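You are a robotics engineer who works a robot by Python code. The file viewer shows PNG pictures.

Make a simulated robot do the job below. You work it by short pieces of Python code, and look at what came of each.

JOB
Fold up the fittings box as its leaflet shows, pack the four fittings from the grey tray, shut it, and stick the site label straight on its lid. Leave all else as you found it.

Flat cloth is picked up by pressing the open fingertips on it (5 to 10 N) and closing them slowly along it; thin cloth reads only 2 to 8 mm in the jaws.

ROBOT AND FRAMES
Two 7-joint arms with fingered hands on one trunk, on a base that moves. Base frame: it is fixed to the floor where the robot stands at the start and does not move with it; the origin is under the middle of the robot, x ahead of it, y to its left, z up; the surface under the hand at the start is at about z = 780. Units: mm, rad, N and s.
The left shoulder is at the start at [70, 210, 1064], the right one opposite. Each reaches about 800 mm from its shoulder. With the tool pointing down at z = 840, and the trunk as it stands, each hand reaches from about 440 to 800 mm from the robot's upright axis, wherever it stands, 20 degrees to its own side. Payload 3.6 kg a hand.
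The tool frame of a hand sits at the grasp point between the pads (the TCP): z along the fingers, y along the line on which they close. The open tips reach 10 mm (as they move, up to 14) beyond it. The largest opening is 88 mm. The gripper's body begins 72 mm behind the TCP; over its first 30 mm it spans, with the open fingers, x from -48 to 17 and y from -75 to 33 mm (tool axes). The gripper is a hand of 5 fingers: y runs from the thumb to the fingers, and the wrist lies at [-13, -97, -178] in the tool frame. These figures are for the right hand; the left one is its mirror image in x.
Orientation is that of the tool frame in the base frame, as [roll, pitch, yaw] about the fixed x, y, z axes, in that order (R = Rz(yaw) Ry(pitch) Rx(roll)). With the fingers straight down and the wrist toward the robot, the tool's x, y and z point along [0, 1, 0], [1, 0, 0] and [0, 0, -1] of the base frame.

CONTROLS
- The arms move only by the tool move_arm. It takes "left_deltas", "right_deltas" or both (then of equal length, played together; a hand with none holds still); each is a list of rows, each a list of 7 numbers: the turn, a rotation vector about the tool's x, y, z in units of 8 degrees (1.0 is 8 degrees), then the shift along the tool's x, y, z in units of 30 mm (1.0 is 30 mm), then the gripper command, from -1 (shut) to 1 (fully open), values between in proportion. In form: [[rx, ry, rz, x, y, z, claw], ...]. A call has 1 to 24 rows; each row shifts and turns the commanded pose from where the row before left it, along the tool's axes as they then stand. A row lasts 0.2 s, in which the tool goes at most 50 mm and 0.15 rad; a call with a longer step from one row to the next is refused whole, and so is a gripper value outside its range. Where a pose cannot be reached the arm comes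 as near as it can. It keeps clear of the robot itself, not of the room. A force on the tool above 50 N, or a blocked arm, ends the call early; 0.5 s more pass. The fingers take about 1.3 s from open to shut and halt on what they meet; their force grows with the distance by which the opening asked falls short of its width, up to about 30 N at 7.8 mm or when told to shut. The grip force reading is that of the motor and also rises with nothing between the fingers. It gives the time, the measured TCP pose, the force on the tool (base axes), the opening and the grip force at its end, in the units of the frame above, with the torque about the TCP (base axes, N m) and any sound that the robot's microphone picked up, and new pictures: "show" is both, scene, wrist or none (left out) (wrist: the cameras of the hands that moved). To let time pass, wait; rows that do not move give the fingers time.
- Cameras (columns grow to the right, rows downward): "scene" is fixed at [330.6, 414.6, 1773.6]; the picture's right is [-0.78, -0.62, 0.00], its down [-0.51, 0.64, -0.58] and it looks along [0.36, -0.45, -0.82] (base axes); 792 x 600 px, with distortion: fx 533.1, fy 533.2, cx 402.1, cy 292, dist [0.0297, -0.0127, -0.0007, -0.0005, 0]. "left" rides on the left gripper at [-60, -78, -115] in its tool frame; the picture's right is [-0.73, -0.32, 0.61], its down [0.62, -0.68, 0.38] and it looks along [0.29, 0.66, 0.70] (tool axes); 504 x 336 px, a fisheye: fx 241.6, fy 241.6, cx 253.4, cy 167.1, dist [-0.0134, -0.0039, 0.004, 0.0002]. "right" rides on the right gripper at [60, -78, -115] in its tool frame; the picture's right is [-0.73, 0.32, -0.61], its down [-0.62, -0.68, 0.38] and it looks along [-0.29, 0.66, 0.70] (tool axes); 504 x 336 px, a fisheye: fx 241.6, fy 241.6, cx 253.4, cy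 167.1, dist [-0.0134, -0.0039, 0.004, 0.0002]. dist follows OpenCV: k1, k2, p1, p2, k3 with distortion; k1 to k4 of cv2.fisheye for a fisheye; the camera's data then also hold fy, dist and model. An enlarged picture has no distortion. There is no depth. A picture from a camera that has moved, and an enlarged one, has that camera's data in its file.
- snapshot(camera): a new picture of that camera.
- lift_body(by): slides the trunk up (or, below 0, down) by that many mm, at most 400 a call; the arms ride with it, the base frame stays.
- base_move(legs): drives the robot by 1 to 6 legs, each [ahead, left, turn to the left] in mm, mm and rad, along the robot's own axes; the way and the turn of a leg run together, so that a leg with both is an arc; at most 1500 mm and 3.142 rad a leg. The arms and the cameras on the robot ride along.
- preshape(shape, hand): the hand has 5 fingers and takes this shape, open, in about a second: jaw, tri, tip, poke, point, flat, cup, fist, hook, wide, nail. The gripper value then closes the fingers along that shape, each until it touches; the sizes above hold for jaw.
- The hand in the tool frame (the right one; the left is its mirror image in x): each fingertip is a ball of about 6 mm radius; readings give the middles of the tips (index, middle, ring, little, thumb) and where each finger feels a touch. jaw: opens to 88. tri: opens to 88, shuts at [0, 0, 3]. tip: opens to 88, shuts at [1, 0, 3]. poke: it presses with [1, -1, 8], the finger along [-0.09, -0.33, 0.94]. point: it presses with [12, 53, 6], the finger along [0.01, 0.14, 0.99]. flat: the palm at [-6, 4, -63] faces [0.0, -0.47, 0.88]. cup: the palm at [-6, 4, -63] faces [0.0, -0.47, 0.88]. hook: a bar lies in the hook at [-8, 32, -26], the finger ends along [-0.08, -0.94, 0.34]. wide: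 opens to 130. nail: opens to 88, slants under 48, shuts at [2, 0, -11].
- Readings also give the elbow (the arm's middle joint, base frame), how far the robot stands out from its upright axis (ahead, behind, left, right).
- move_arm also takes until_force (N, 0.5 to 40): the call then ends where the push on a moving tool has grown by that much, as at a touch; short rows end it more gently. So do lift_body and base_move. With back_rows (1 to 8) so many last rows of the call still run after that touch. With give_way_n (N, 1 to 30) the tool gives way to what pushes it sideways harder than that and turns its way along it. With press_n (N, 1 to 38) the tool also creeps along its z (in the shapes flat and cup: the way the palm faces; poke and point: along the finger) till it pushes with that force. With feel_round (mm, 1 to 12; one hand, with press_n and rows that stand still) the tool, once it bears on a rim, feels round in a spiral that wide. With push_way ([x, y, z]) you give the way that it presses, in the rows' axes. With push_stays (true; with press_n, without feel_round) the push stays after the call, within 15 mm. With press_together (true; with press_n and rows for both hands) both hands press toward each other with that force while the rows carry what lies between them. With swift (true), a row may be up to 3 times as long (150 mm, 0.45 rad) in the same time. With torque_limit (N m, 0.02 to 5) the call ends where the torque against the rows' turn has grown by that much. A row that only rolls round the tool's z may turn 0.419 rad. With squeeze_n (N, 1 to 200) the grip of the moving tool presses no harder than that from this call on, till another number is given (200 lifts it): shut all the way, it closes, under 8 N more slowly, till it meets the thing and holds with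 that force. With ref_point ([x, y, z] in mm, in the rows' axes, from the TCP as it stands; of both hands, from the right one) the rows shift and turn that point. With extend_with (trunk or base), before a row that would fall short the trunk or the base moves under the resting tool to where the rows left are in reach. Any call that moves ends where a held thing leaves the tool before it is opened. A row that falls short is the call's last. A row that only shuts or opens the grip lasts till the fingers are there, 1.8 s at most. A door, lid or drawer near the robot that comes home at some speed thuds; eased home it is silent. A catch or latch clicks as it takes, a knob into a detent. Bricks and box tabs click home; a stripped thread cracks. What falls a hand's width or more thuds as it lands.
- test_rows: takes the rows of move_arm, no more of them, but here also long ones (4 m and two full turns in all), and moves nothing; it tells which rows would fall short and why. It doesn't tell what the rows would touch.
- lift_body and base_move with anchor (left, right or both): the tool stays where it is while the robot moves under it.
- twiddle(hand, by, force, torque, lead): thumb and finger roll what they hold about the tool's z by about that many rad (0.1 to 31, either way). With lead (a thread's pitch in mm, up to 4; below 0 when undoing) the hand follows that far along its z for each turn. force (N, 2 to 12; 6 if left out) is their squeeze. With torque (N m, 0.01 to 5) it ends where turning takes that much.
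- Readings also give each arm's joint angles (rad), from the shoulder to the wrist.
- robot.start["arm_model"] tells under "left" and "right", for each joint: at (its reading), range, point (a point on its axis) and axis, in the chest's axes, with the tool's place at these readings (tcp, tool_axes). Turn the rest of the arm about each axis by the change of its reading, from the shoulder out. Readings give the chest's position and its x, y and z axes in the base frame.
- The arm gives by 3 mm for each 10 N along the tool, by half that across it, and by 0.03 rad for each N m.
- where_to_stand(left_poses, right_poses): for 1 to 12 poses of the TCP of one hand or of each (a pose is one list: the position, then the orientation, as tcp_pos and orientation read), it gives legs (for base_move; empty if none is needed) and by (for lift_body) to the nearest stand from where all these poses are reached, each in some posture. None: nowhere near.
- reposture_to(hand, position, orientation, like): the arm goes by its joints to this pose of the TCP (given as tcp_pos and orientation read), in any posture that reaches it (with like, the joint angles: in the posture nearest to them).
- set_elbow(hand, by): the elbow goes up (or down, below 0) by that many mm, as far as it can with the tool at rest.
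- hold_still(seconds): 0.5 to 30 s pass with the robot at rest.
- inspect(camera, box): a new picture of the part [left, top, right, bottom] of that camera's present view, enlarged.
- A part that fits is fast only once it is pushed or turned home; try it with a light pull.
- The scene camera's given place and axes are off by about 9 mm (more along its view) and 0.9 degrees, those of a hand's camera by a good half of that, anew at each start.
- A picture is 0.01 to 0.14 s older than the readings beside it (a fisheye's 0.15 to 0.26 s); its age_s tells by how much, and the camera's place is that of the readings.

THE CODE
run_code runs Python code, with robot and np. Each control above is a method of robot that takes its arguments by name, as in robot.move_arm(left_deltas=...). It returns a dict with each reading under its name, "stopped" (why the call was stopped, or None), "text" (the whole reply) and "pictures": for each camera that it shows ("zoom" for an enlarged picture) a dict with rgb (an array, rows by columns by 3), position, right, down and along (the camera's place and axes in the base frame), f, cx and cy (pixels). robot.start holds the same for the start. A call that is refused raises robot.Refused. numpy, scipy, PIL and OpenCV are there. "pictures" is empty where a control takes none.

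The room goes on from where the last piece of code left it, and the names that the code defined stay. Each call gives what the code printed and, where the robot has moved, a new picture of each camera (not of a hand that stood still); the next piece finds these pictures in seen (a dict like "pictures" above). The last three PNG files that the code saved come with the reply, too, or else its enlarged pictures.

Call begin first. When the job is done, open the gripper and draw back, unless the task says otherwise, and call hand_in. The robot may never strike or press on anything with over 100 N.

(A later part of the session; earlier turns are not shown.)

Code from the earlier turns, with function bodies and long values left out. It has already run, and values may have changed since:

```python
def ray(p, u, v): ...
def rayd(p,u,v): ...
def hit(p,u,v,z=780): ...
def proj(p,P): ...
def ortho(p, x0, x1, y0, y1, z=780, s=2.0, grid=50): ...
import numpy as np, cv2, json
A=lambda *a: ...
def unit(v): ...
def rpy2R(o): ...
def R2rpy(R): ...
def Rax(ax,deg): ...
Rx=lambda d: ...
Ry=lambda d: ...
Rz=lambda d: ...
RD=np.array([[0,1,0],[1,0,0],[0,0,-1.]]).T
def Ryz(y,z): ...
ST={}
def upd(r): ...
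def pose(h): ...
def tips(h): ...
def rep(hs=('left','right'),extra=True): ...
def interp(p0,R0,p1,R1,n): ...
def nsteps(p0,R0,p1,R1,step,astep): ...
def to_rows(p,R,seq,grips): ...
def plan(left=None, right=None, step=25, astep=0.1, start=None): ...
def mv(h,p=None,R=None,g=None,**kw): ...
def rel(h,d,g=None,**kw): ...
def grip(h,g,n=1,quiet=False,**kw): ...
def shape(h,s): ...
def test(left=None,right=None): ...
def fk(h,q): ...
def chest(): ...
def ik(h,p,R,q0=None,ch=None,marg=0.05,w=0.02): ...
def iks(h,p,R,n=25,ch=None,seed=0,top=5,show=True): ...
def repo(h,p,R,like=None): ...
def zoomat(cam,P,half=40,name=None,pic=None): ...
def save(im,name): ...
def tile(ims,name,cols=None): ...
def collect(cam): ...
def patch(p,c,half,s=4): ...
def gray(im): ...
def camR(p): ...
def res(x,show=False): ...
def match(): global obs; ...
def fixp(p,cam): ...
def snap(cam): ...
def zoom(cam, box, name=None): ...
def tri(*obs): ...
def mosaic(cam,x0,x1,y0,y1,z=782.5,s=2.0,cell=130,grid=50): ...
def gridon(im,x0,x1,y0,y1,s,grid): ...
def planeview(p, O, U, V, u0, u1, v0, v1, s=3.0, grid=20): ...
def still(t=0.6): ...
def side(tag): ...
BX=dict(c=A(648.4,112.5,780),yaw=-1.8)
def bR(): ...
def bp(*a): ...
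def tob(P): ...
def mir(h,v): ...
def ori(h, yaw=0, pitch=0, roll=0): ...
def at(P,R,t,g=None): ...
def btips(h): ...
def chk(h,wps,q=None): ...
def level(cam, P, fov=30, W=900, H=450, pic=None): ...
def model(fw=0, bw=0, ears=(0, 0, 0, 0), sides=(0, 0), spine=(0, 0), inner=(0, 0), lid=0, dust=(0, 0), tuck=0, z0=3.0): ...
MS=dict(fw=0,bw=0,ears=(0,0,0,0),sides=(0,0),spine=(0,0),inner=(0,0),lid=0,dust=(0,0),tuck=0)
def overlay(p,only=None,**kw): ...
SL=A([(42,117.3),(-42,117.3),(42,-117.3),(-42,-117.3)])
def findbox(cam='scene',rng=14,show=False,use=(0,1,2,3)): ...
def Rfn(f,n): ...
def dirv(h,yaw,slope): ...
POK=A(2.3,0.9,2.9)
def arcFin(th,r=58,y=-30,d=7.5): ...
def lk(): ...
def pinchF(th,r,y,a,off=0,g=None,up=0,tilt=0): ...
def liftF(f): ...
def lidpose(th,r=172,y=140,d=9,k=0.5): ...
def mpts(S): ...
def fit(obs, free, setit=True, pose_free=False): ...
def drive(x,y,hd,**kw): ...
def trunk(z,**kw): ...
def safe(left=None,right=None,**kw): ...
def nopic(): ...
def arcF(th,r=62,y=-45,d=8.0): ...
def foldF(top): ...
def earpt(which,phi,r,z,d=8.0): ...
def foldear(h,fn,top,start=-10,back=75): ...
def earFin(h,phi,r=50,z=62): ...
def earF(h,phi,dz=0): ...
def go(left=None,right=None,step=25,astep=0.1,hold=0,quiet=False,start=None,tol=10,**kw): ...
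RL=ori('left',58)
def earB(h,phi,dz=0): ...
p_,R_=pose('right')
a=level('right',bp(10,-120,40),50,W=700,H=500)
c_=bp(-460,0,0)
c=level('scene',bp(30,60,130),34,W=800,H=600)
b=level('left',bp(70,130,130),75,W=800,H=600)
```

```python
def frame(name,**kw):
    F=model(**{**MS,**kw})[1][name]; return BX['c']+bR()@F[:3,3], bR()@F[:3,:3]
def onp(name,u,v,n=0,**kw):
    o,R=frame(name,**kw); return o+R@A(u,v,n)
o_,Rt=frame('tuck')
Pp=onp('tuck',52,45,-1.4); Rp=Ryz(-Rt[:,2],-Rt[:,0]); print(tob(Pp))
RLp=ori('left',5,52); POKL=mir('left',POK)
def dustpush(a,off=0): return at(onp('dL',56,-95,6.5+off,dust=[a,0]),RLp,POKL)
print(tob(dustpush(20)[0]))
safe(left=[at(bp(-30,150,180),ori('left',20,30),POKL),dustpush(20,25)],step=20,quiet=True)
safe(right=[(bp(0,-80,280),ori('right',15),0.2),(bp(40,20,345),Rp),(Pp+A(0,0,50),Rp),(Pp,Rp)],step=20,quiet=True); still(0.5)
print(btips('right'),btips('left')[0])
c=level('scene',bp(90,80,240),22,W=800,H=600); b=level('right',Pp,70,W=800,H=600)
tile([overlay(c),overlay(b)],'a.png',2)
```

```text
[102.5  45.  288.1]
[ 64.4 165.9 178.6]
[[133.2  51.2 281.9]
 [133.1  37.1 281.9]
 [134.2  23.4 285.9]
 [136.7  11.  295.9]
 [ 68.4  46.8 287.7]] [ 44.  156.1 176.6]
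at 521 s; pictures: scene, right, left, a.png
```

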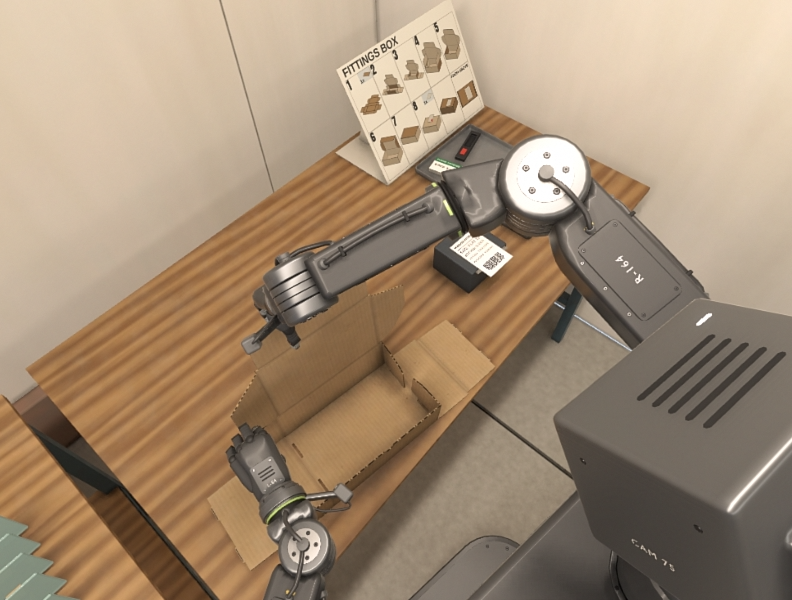

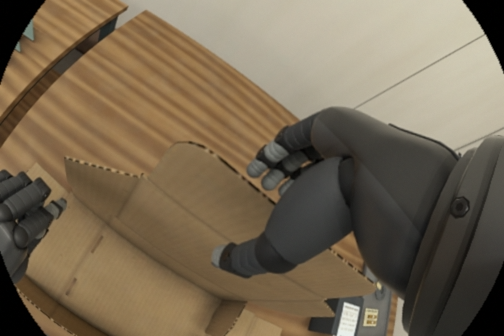

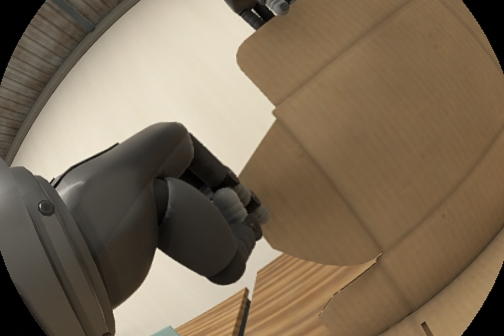

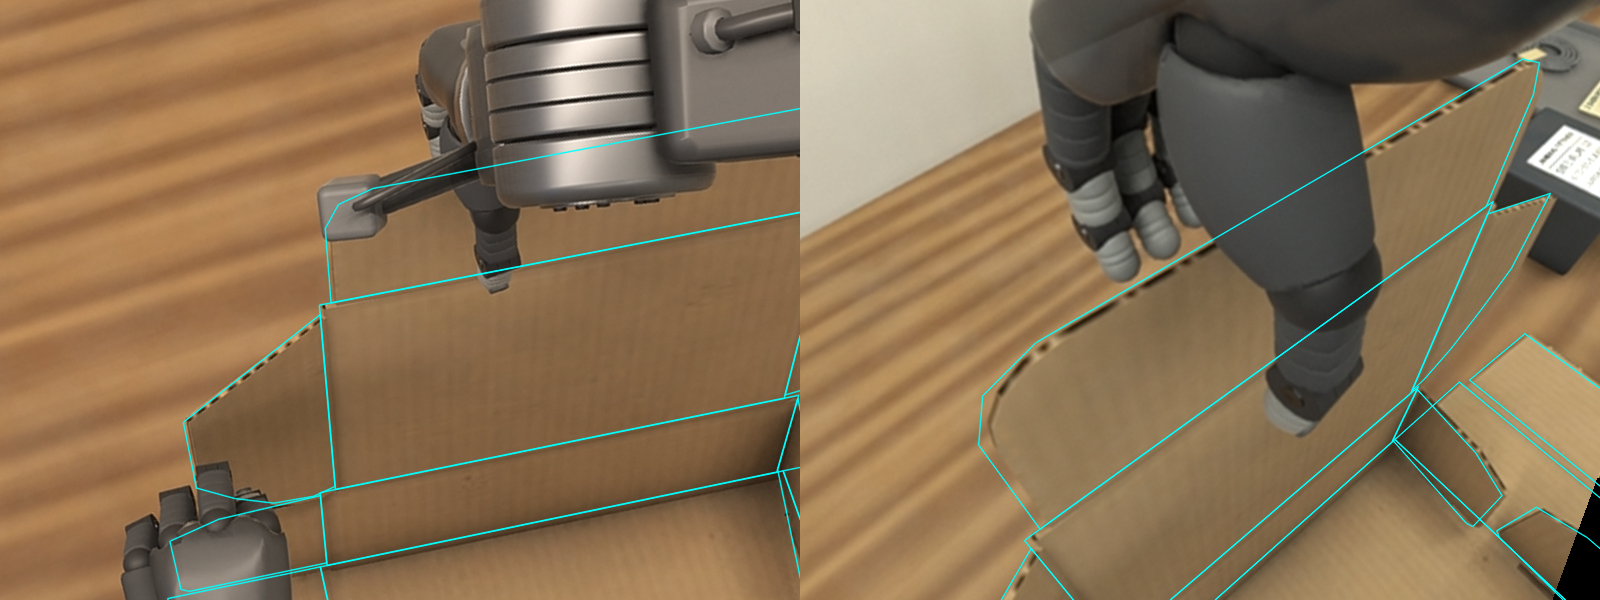

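```python
grip('right',-1,squeeze_n=10,quiet=True)
go(left=[dustpush(20,3),dustpush(10),dustpush(0),dustpush(-12)],step=4,until_force=3,quiet=True); still(0.6); print(ST['left_mean force'],ST['right_mean force'],ST.get('left_touch'))
i1=overlay(level('right',bp(90,150,200),45,W=600,H=450),['dL','lid','back','eBL'],dust=[-12,0])
go(left=[dustpush(15,15)],step=8,quiet=True); still(0.6)
b=level('right',bp(90,150,200),45,W=600,H=450); c=level('scene',bp(90,130,160),16,W=600,H=450); MS['dust']=[0,0]
tile([i1,overlay(b,['dL','lid','back','eBL']),overlay(c,['dL','lid','back','eBL','floor'])],'a.png',3)
```

```text
[-0.49, -0.25, -0.09] [0.81, -0.37, 0.12] [[-5.2, 0.9, 9.1], None, None, None, None]
at 531 s; pictures: scene, right, left, a.png
```

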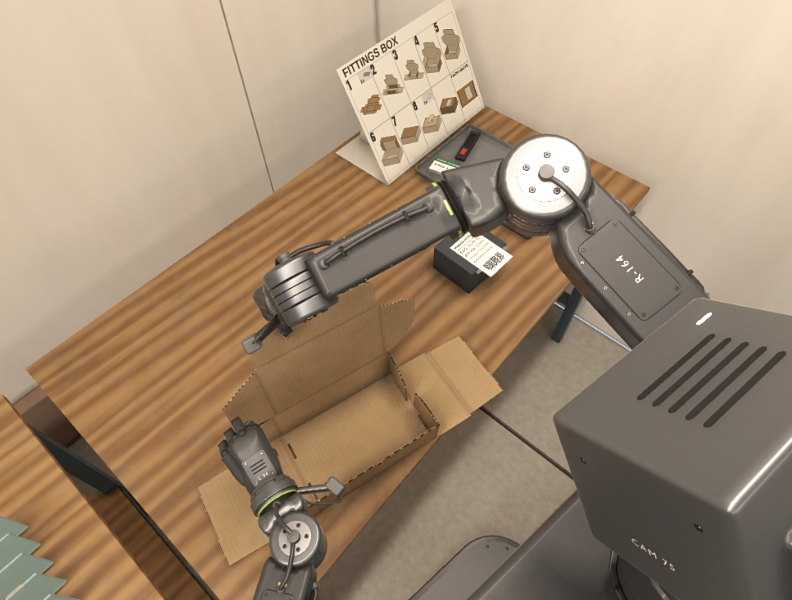

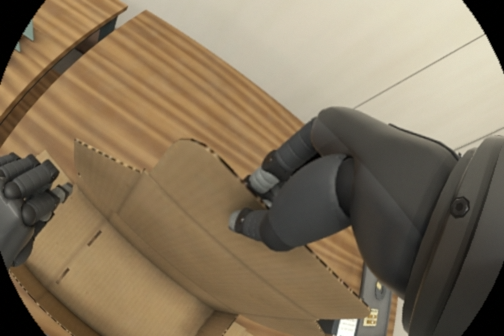

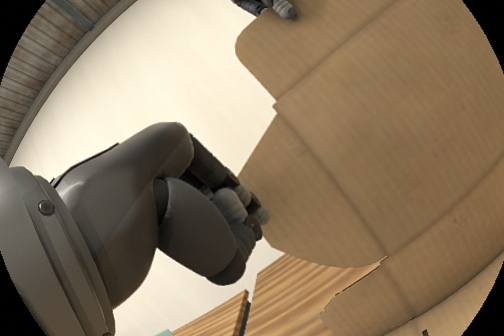

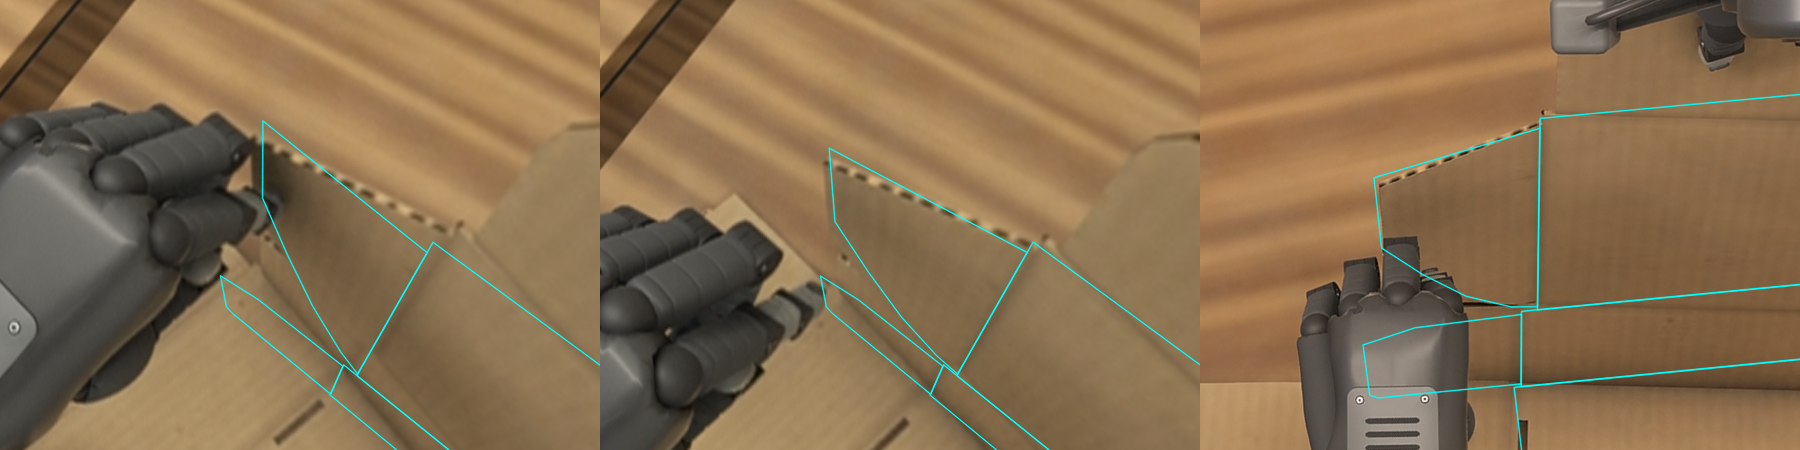

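```python
grip('right',0.1,quiet=True); still(0.6)
def coarse(cam,obs):
    p=snap(cam); P=A([hit(p,u,v,783)[:2] for i,u,v in obs]); a=A([SL[i] for i,u,v in obs]); a0=a-a.mean(0); b0=P-P.mean(0)
    th=np.degrees(np.arctan2((a0[:,0]*b0[:,1]-a0[:,1]*b0[:,0]).sum(),(a0*b0).sum())); BX['yaw']=th; BX['c']=A(*(P.mean(0)-Rz(th)[:2,:2]@a.mean(0)),780); print(BX)
coarse('right',[(0,95,238),(1,64,274)]); findbox('right'); findbox('right')
MS['dust']=[10,0]
b=level('right',bp(90,100,200),75,W=800,H=600); c=level('scene',bp(50,30,130),36,W=800,H=600)
tile([overlay(b),overlay(c)],'a.png',2)
```

```text
{'c': array([622.7, 193.1, 780. ]), 'yaw': np.float64(-18.350944181396702)}
box [620.9 193.4 780. ] -18.35 n 2 err 0.1
box [620.7 193.6 780. ] -18.52 n 2 err 0.1
at 533 s; pictures: scene, right, a.png
```

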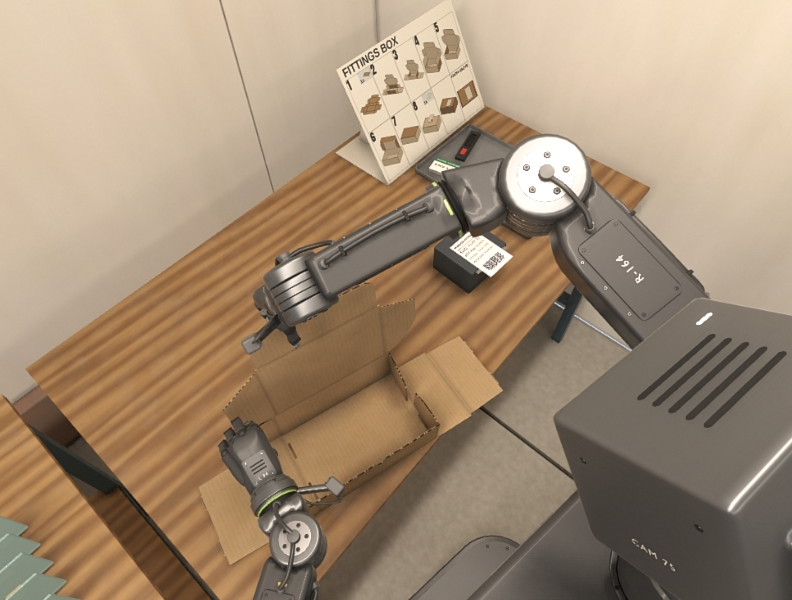

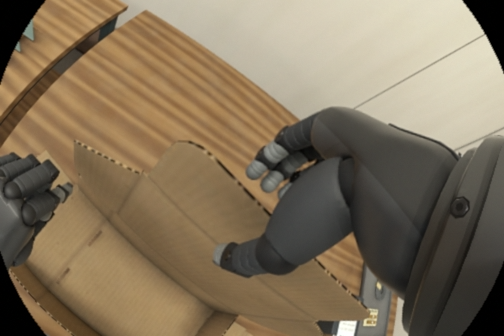

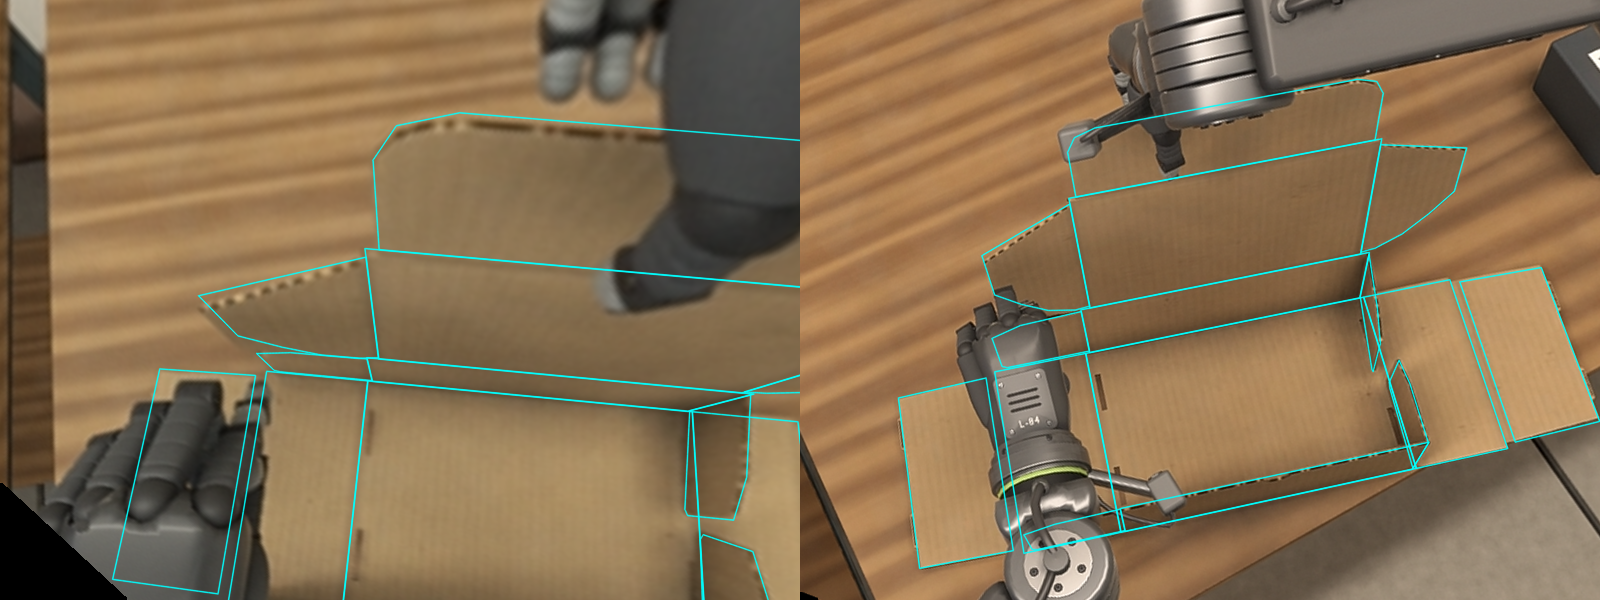

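```python
MS['dust']=[12,0]
o_,Rt=frame('tuck'); Pp=onp('tuck',46,86,-1.4); Rp=Ryz(-Rt[:,2],-Rt[:,0]); RLp=ori('left',5,52)
safe(right=[(Pp,Rp)],step=10,quiet=True); safe(left=[dustpush(12,10)],step=10,quiet=True)
grip('right',-1,squeeze_n=25,quiet=True)
go(left=[dustpush(12,1),dustpush(0),dustpush(-10),dustpush(-20)],right=[(Pp,Rp),(Pp,Rz(1.5)@Rp),(Pp,Rz(3)@Rp),(Pp,Rz(4)@Rp)],step=4,until_force=3,quiet=True); still(0.6); print(ST['left_mean force'],ST['right_mean force'],ST.get('left_touch'))
go(left=[dustpush(15,15)],step=8,quiet=True); grip('right',0.1,quiet=True); still(0.6); findbox('right')
MS['dust']=[-3,0]
b=level('right',bp(90,100,200),75,W=800,H=500); c=level('scene',bp(50,30,130),36,W=800,H=500)
tile([overlay(b),overlay(c)],'a.png',2)
```

```text
[-0.55, 0.07, -0.16] [0.45, -0.31, -0.01] [[-3.8, 6.2, 9.5], None, None, None, None]
slots found []
at 547 s; pictures: scene, right, left, a.png
```

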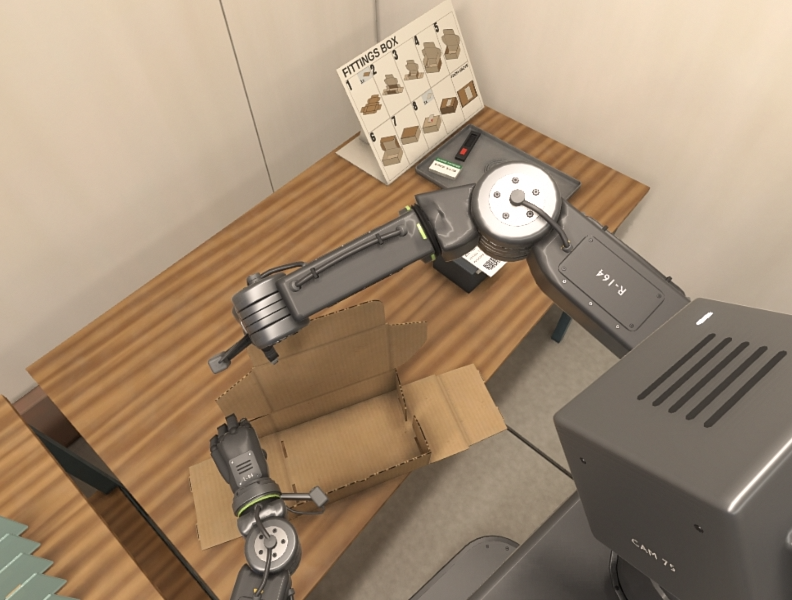

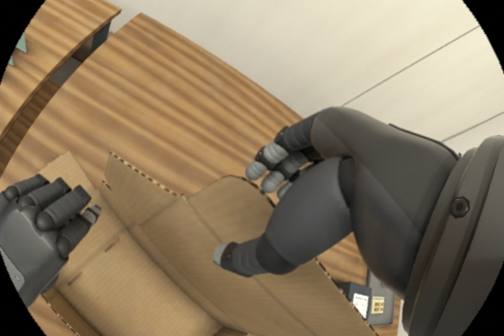

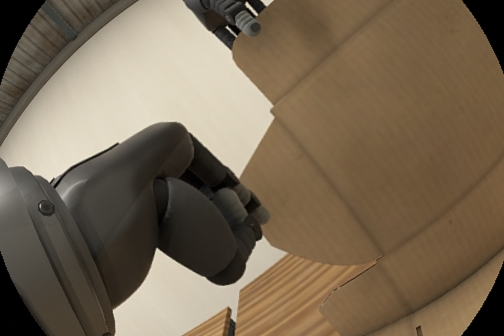

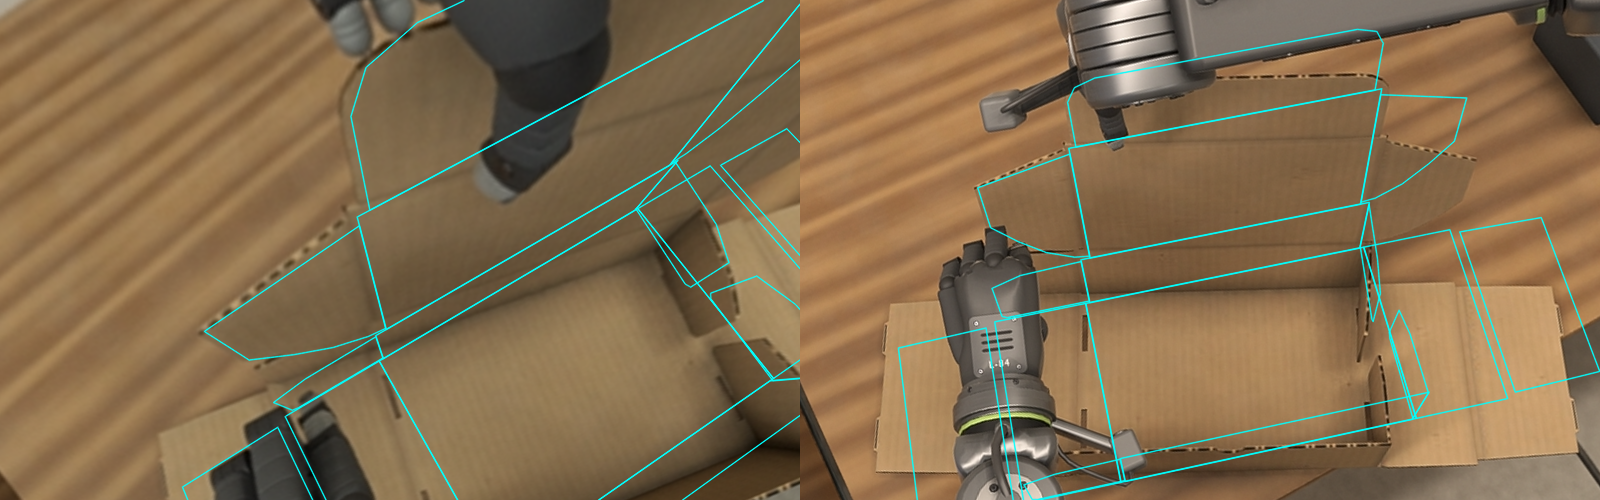

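```python
coarse('right',[(0,111,244),(1,83,276)]); findbox('right',rng=18); findbox('right')
p_,R_=pose('right'); pl,Rl=pose('left')
go(right=[(p_+A(0,0,50),R_)],left=[(pl+Rl[:,2]*-40,Rl)],step=15,quiet=True)
safe(right=[(A(600,100,1100),Rz(-15)@RD),(A(540,-60,980),RD)],step=25,quiet=True); shape('right','poke'); still(0.6); findbox('right')
MS['dust']=[10,0]
c=level('scene',bp(20,0,80),40,W=900,H=600); tile([overlay(c)],'a.png'); print([np.round(bp(*q)) for q in((-80,-124,0),(-74,-286,0),(80,-124,0),(-74,286,0),(74,286,0))])
```

```text
{'c': array([634.2, 206.5, 780. ]), 'yaw': np.float64(-23.165954317737395)}
slots found []
slots found []
box [618.6 219.4 780. ] -29.3 n 2 err 0.1
[array([488., 150., 780.]), array([414.,   6., 780.]), array([628.,  72., 780.]), array([694., 505., 780.]), array([823., 433., 780.])]
at 555 s; pictures: scene, right, left, a.png
```

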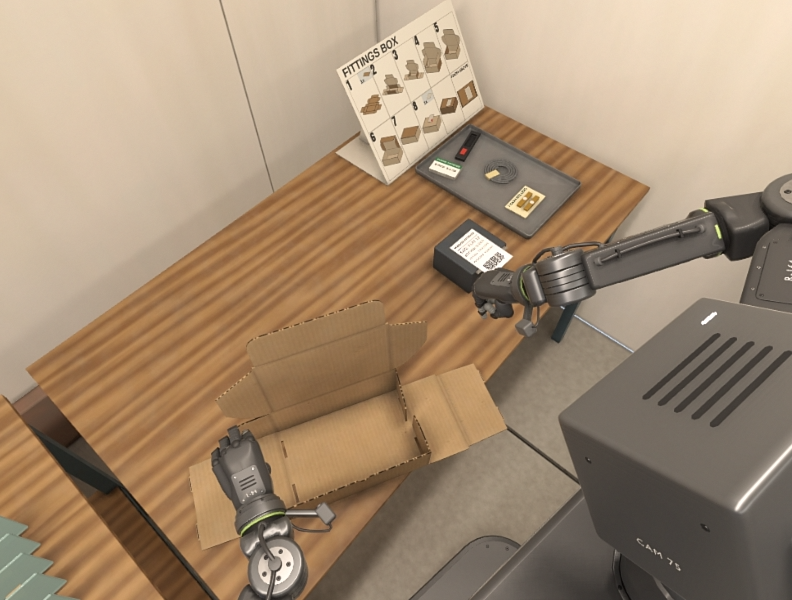

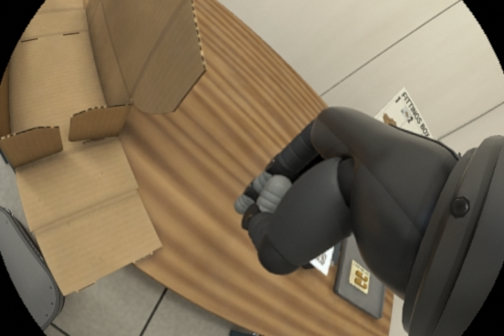

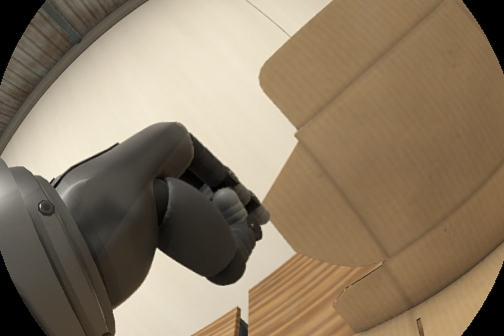

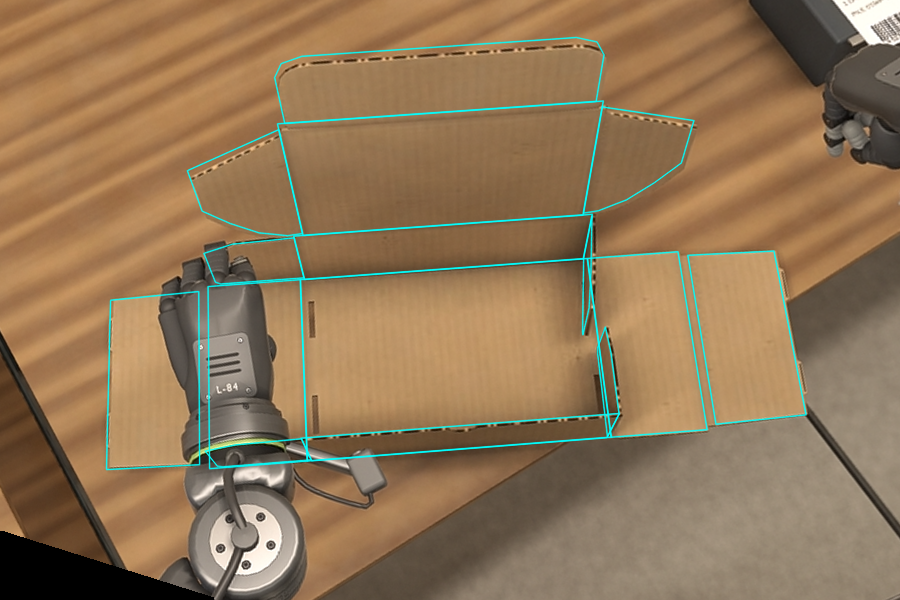

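```python
safe(left=[at(bp(-45,200,150),ori('left',30,20),POKL)],step=15,quiet=True)
RPp=Rz(5)@Ry(-15)@RD
C0=bp(45,78,0); P0=bp(-82,-268,0)
def rotp(a,z): q=C0+Rz(a)@(P0-C0); return at(A(q[0],q[1],780+z),RPp,POK)
print([np.round(rotp(a,0)[0]) for a in(0,6,12,18)])
safe(right=[at(A(470,-30,880),RPp,POK),rotp(-3,40),rotp(-3,3.5)],step=20,quiet=True)
go(right=[rotp(a,z) for a,z in((0,3.5),(5,3.5),(10,4),(13,8),(17,8))],step=6,until_force=3); 
go(right=[rotp(14,10),rotp(14,60)],step=10,quiet=True); still(0.6)
BX['c']=C0+Rz(17)@(BX['c']-C0); BX['yaw']+=17; findbox('scene',rng=25); findbox('scene')
c=level('scene',bp(20,0,80),40,W=900,H=500); tile([overlay(c)],'a.png')
```

```text
[array([414.,  23., 783.]), array([441.,  -5., 783.]), array([470., -30., 783.]), array([502., -51., 783.])]
R p[497.3, -47.5, 791.9] o[2.88, -0.001, 1.661] F[-0.3, -0.4, 1.1] w0.0 gf0.1
  > right_touch: [[3.8, 2.5, 8.8], -, -, -, -]
  > right joints allow a turn about the tool's z of: [0.873, -0.698]
slots found [(array([ 42. , 117.3]), array([ 53.5, 117. ]), 0.7547761797904968)]
slots found [(array([ 42. , 117.3]), array([ 53.5, 117. ]), 0.7554193735122681)]
at 570 s; pictures: scene, right, left, a.png
```

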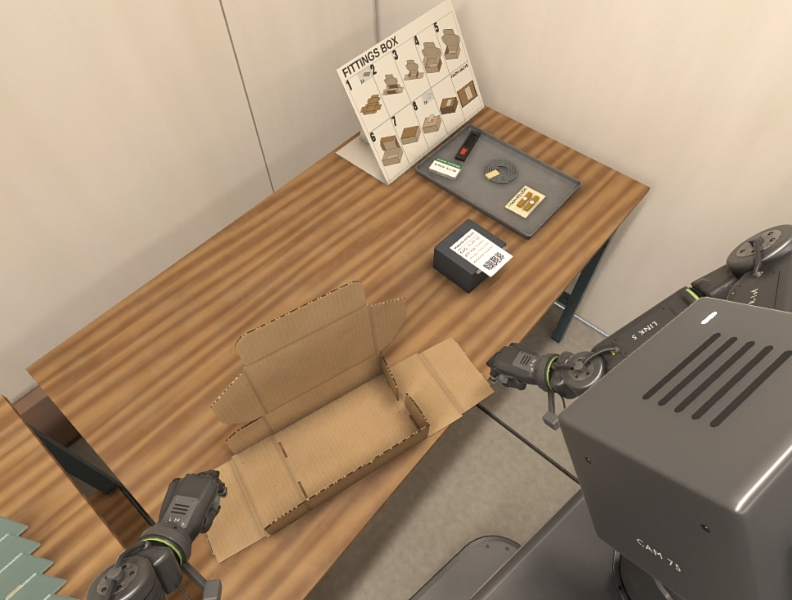

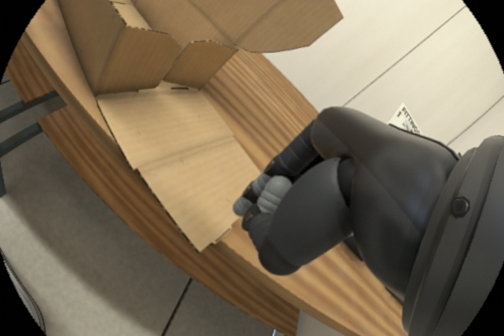

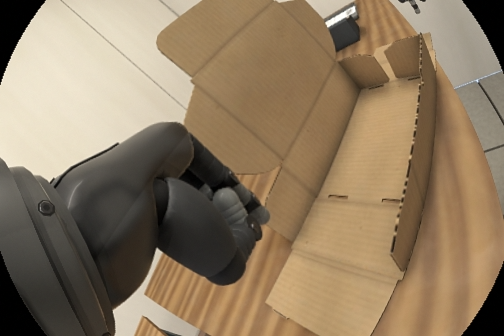

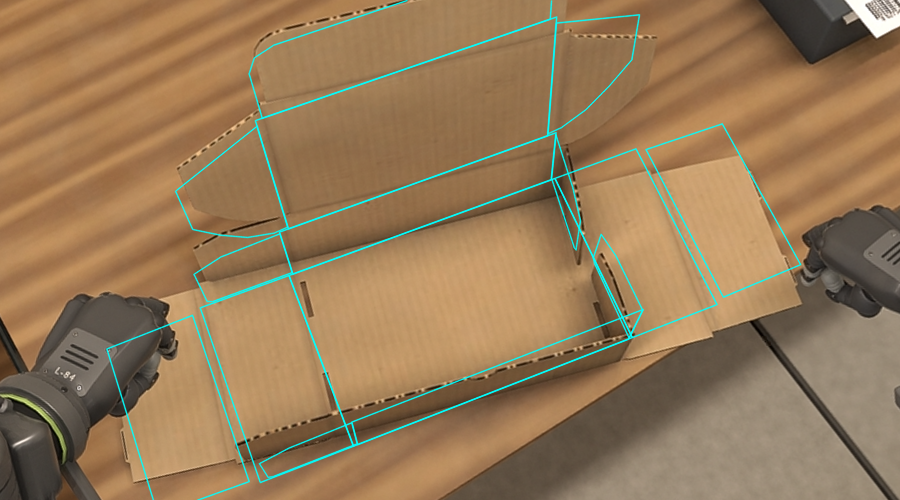

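```python
coarse('left',[(0,338,196),(1,391,200)]); findbox('left'); findbox('left')
c=level('scene',bp(20,0,80),40,W=900,H=600); b=level('left',bp(0,0,60),80,W=900,H=600); tile([overlay(c),overlay(b)],'a.png')
```

```text
{'c': array([637.4, 202.5, 780. ]), 'yaw': np.float64(-19.20660539726667)}
box [636.3 203.3 780. ] -18.77 n 3 err 0.5
box [636.3 203.2 780. ] -18.75 n 3 err 0.7
at 570 s; pictures: a.png
```

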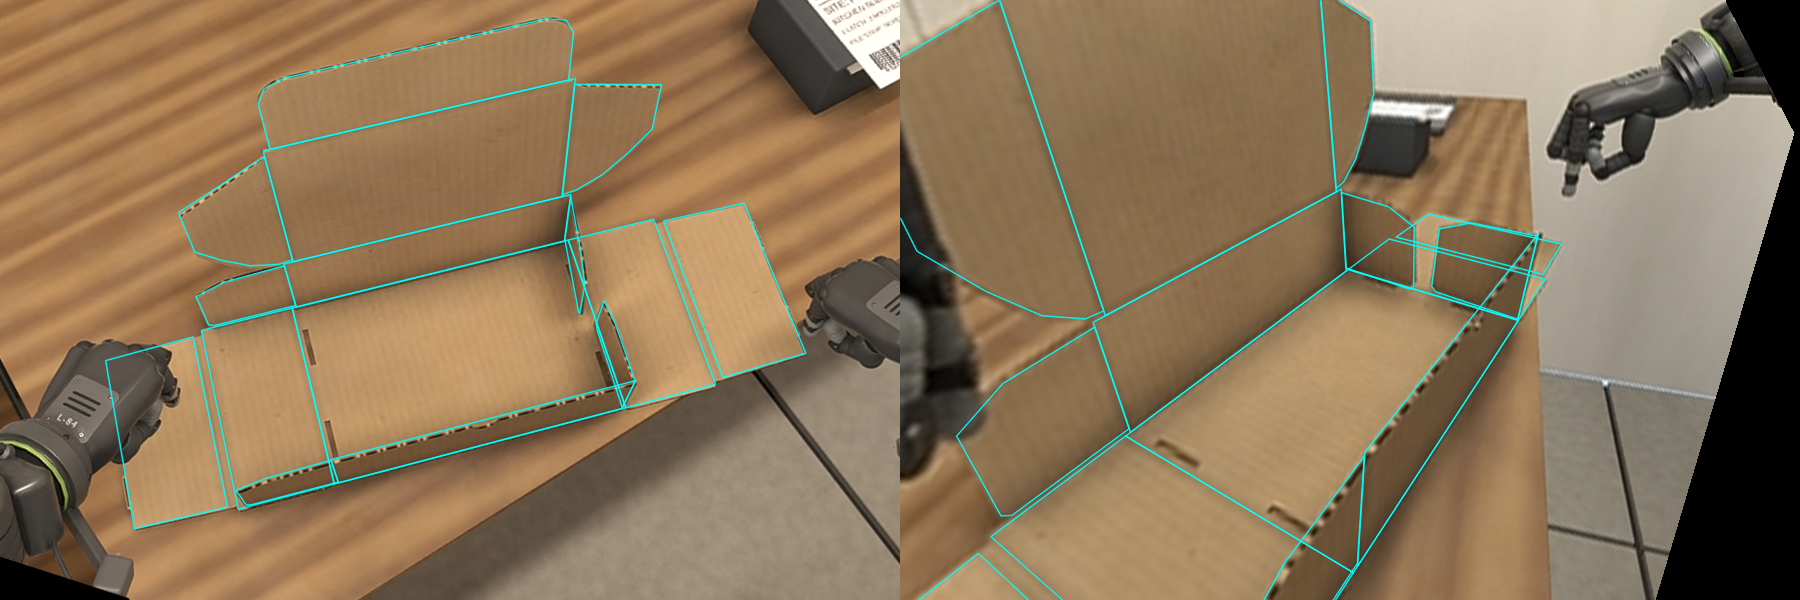

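```python
safe(right=[(A(520,-60,930),Rz(10)@Ry(-10)@RD)],step=20,quiet=True)
safe(left=[at(bp(-70,190,160),ori('left',40,15),POKL)],step=20,quiet=True)
drive(197,325,-20); shape('right','jaw'); still(0.6); findbox('left')
RLh=ori('left',45,12)
safe(left=[at(bp(-25,225,100),RLh,POKL),at(bp(-20,225,22),RLh,POKL)],step=20,quiet=True)
grip('left',1,n=10,press_n=10,push_stays=True,quiet=True); print(btips('left')[0],ST['left_force'])
def dustgrip(a,up=0,g=None,extra=0):
    o,R=frame('dL',dust=[a,0]); return (o+R@A(54,-106-up,-1.4),Rz(-extra)@Ryz(-R[:,2],R[:,1]),g)
w=dustgrip(10); print(tob(w[0]),np.round(bR().T@w[1],2))
safe(right=[(bp(-20,-60,250),ori('right',15),0),(bp(10,150,270),ori('right',15)),dustgrip(10,65),w],step=20,quiet=True); still(0.6); print(btips('right'))
c=level('scene',bp(90,130,180),22,W=800,H=500); b=level('left',w[0],60,W=800,H=500); a=level('right',w[0],70,W=800,H=500)
tile([overlay(c),overlay(a)],'a.png',2)
```

```text
base [198.7, 328.5, -0.351] None
box [636.1 203.  780. ] -18.9 n 3 err 0.4
[-19.9 226.9   8.6] [-0.4, 1.0, 11.5]
[ 85.1 166.4 187.2] [[-0.2  1.  -0.1]
 [ 1.   0.2  0. ]
 [ 0.  -0.1 -1. ]]
[[112.5 177.1 180.5]
 [114.8 163.8 180.8]
 [118.6 150.2 183.2]
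 [118.8 137.9 191.9]
 [ 58.  162.5 186.5]]
at 592 s; pictures: scene, right, left, a.png
```

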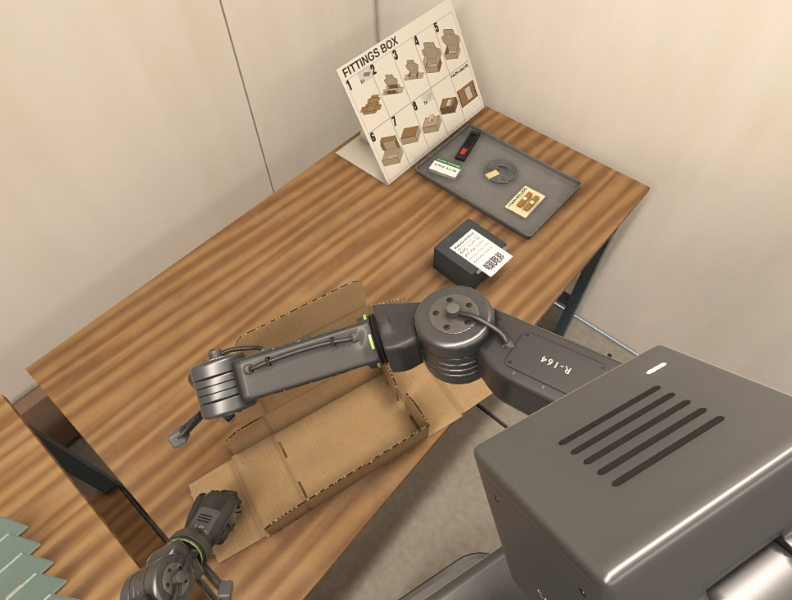

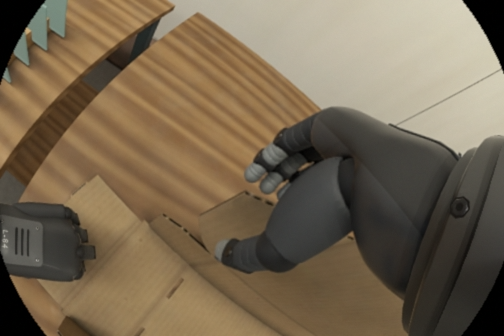

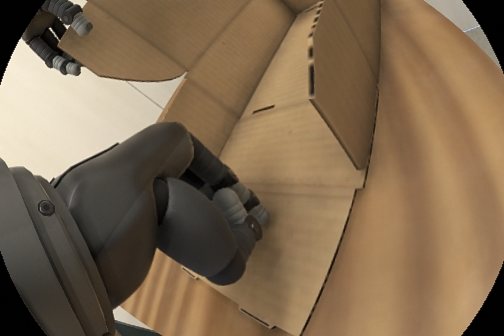

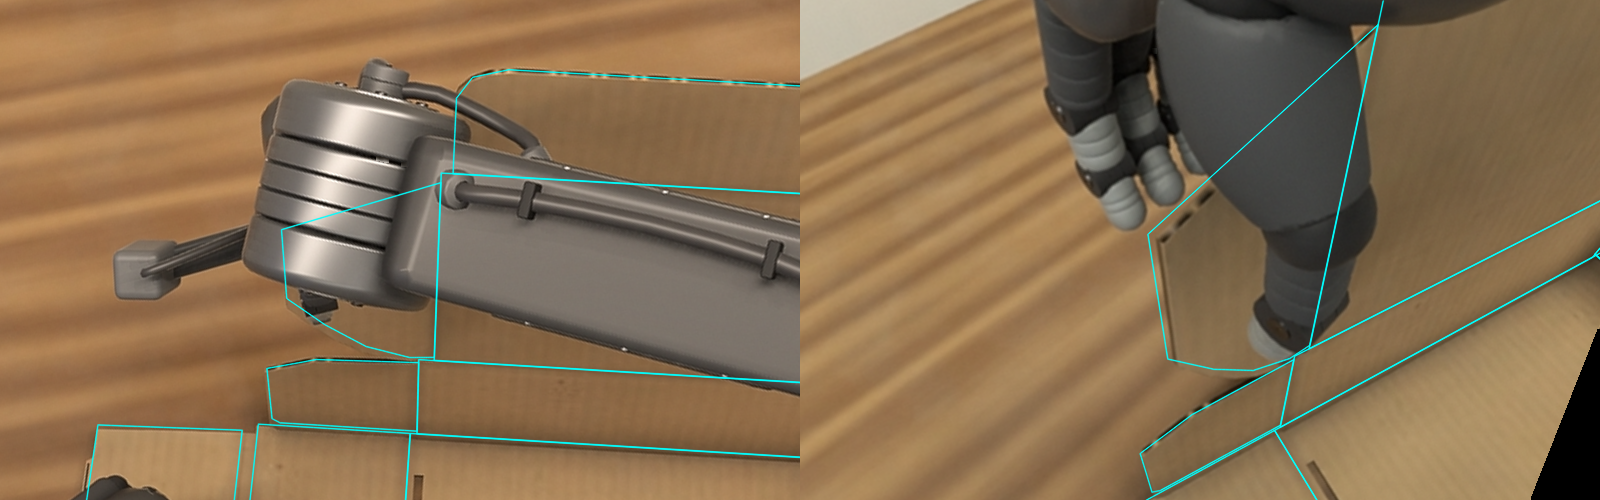

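```python
grip('right',-1,squeeze_n=14,quiet=True)
go(right=[dustgrip(0),dustgrip(-8),dustgrip(-15,extra=-2)],step=4,astep=0.04,quiet=True); still(0.6); print(ST['right_mean force'],ST.get('right_touch'))
i1=overlay(level('left',bp(95,150,160),45,W=600,H=450),['dL','lid','back','eBL'],dust=[-15,0])
grip('right',-0.1,quiet=True); still(0.6); findbox('left')
MS['dust']=[-5,0]
b=level('right',bp(95,160,160),45,W=600,H=450); a=level('left',bp(95,150,160),45,W=600,H=450)
tile([i1,overlay(a,['dL','lid','back','eBL']),overlay(b,['dL','lid','back','eBL'])],'a.png',3)
```

```text
R p[784.3, 326.7, 965.6] o[-3.065, 0.003, 1.12] F[2.2, 4.2, 1.2] w0.0 gf13.7
  > left_still pressing with: 10
  > left_touch: [[-3.6, 4.2, 8.6], -, -, -, -]
  > right_touch: [[2.5, -2.5, 2.7], [-9.0, -3.7, 2.3], [-22.9, -2.6, 1.0], -, [0.0, -5.4, 3.3]]
  > right joints allow a turn about the tool's z of: [0.0, -1.571]
Traceback (most recent call last):
  File "code76", line 2, in <module>
    go(right=[dustgrip(0),dustgrip(-8),dustgrip(-15,extra=-2)],step=4,astep=0.04,quiet=True); still(0.6); print(ST['right_mean force'],ST.get('right_touch'))
    ~~^^^^^^^^^^^^^^^^^^^^^^^^^^^^^^^^^^^^^^^^^^^^^^^^^^^^^^^^^^^^^^^^^^^^^^^^^^^^^^^^^^^^^^
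RuntimeError: right off by 8.3 mm 6.1 deg
at 597 s; pictures: scene, right
```

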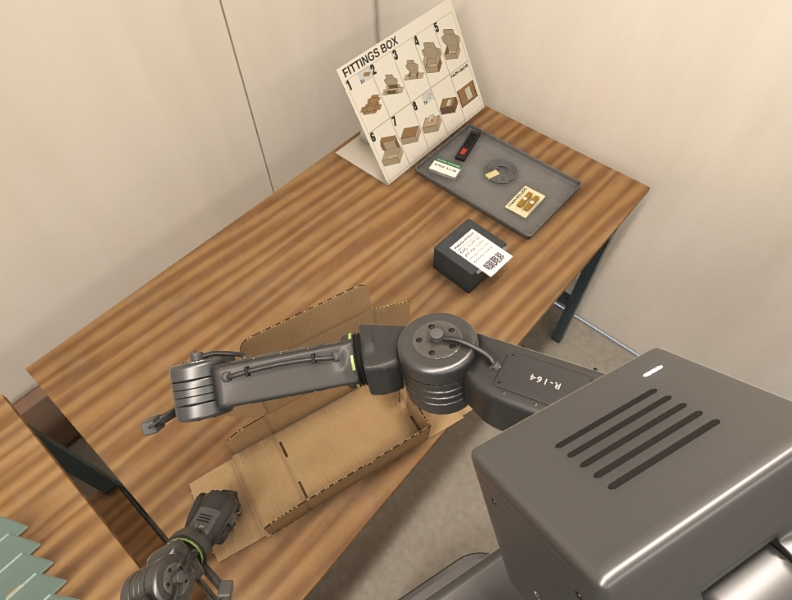

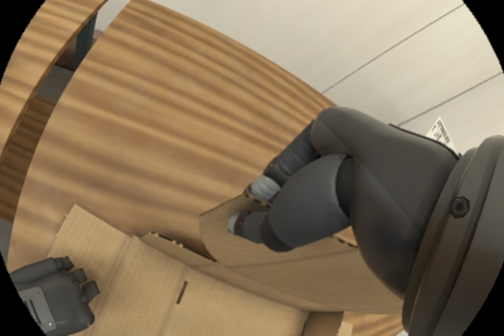

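```python
still(0.6); print(ST['right_joint angles'],tob(pose('right')[0]),ST['right_mean force'])
i1=overlay(level('right',bp(95,160,160),45,W=600,H=450),['dL','lid','back','eBL'],dust=[-8,0])
grip('right',-0.1,quiet=True); still(0.6); findbox('left')
MS['dust']=[0,0]
b=level('right',bp(95,160,160),45,W=600,H=450); a=level('left',bp(95,150,140),45,W=600,H=450)
tile([i1,overlay(b,['dL','lid','back','eBL']),overlay(a,['dL','lid','back','eBL'])],'a.png',3)
```

```text
[1.339, -0.407, -1.573, 0.777, 0.796, -1.347, 1.381] [100.5 165.  185.6] [1.55, 3.88, 1.78]
box [635.6 198.3 780. ] -18.78 n 2 err 2.5
at 602 s; pictures: scene, right, a.png
```

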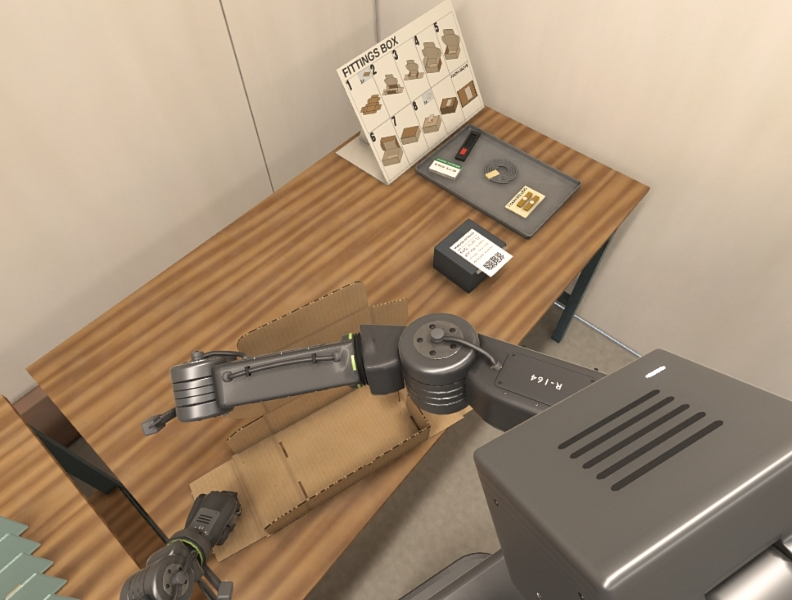

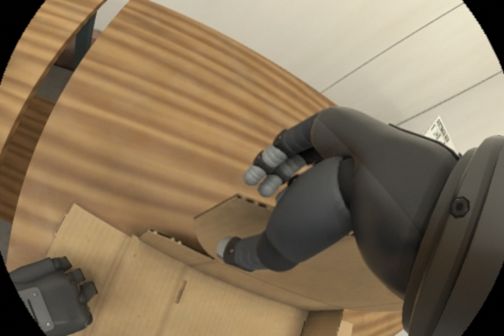

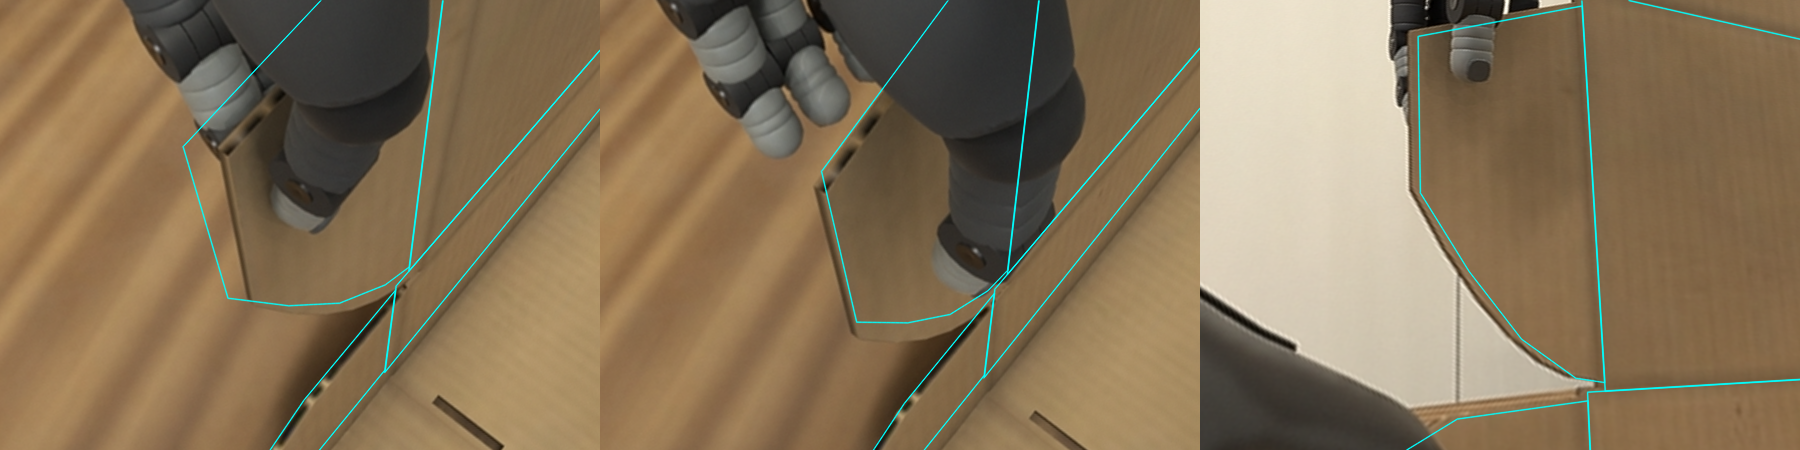

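```python
MS['dust']=[3,0]; BX['c']=A(636.1,203,780); BX['yaw']=-18.9
w=dustgrip(3,62); p_,R_=pose('right')
go(right=[(p_+A(0,0,35),w[1]),(w[0]+A(0,0,5),w[1])],step=10,quiet=True)
RH=ori('right',58)
safe(right=[(bp(-10,90,250),ori('right',25)),(bp(-25,-15,150),RH,-0.9)],step=20,quiet=True)
rel('left',(0,0,25),step=8,quiet=True); still(0.5); findbox('right'); findbox('left')
safe(right=[(bp(-5,-25,60),RH),(bp(-5,-25,14),RH)],step=12,quiet=True)
grip('right',-0.9,n=7,press_n=18,push_stays=True,quiet=True); still(0.5); findbox('right')
def earF(h,phi,dz=0):
    f=min(max(phi,0),130)/130
    z=np.interp(phi,[0,45,90,130],[34,36,50,46])
    return at(earpt('F'+h[0].upper(),phi,52+3*f,z+dz),ori(h,20+55*f,np.interp(phi,[0,45,90],[45,45,33])),mir(h,POK))
w=earF('left',-14)
safe(left=[at(bp(-30,235,100),RLh,POKL),at(bp(-115,200,100),ori('left',25,35),POKL),(w[0]+bR()@A(-15,0,5),w[1]),w],step=15,quiet=True); still(0.5)
print(btips('left')[0],ST['left_joint angles'])
b=level('right',bp(-55,150,40),55,W=700,H=450); c=level('scene',bp(-50,140,40),16,W=700,H=450)
tile([overlay(b,['floor','front','eFL','sL']),overlay(c,['floor','front','eFL','sL'])],'a.png',2)
```

```text
box [634.8 202.7 780. ] -19.58 n 2 err 0.0
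box [633.9 203.9 780. ] -19.46 n 2 err 0.5
box [634.1 201.1 780. ] -19.63 n 2 err 0.2
[-102.8  169.7   33. ] [-0.597, 0.714, -0.374, 1.906, -2.196, -0.417, 2.62]
at 621 s; pictures: scene, right, left, a.png
```

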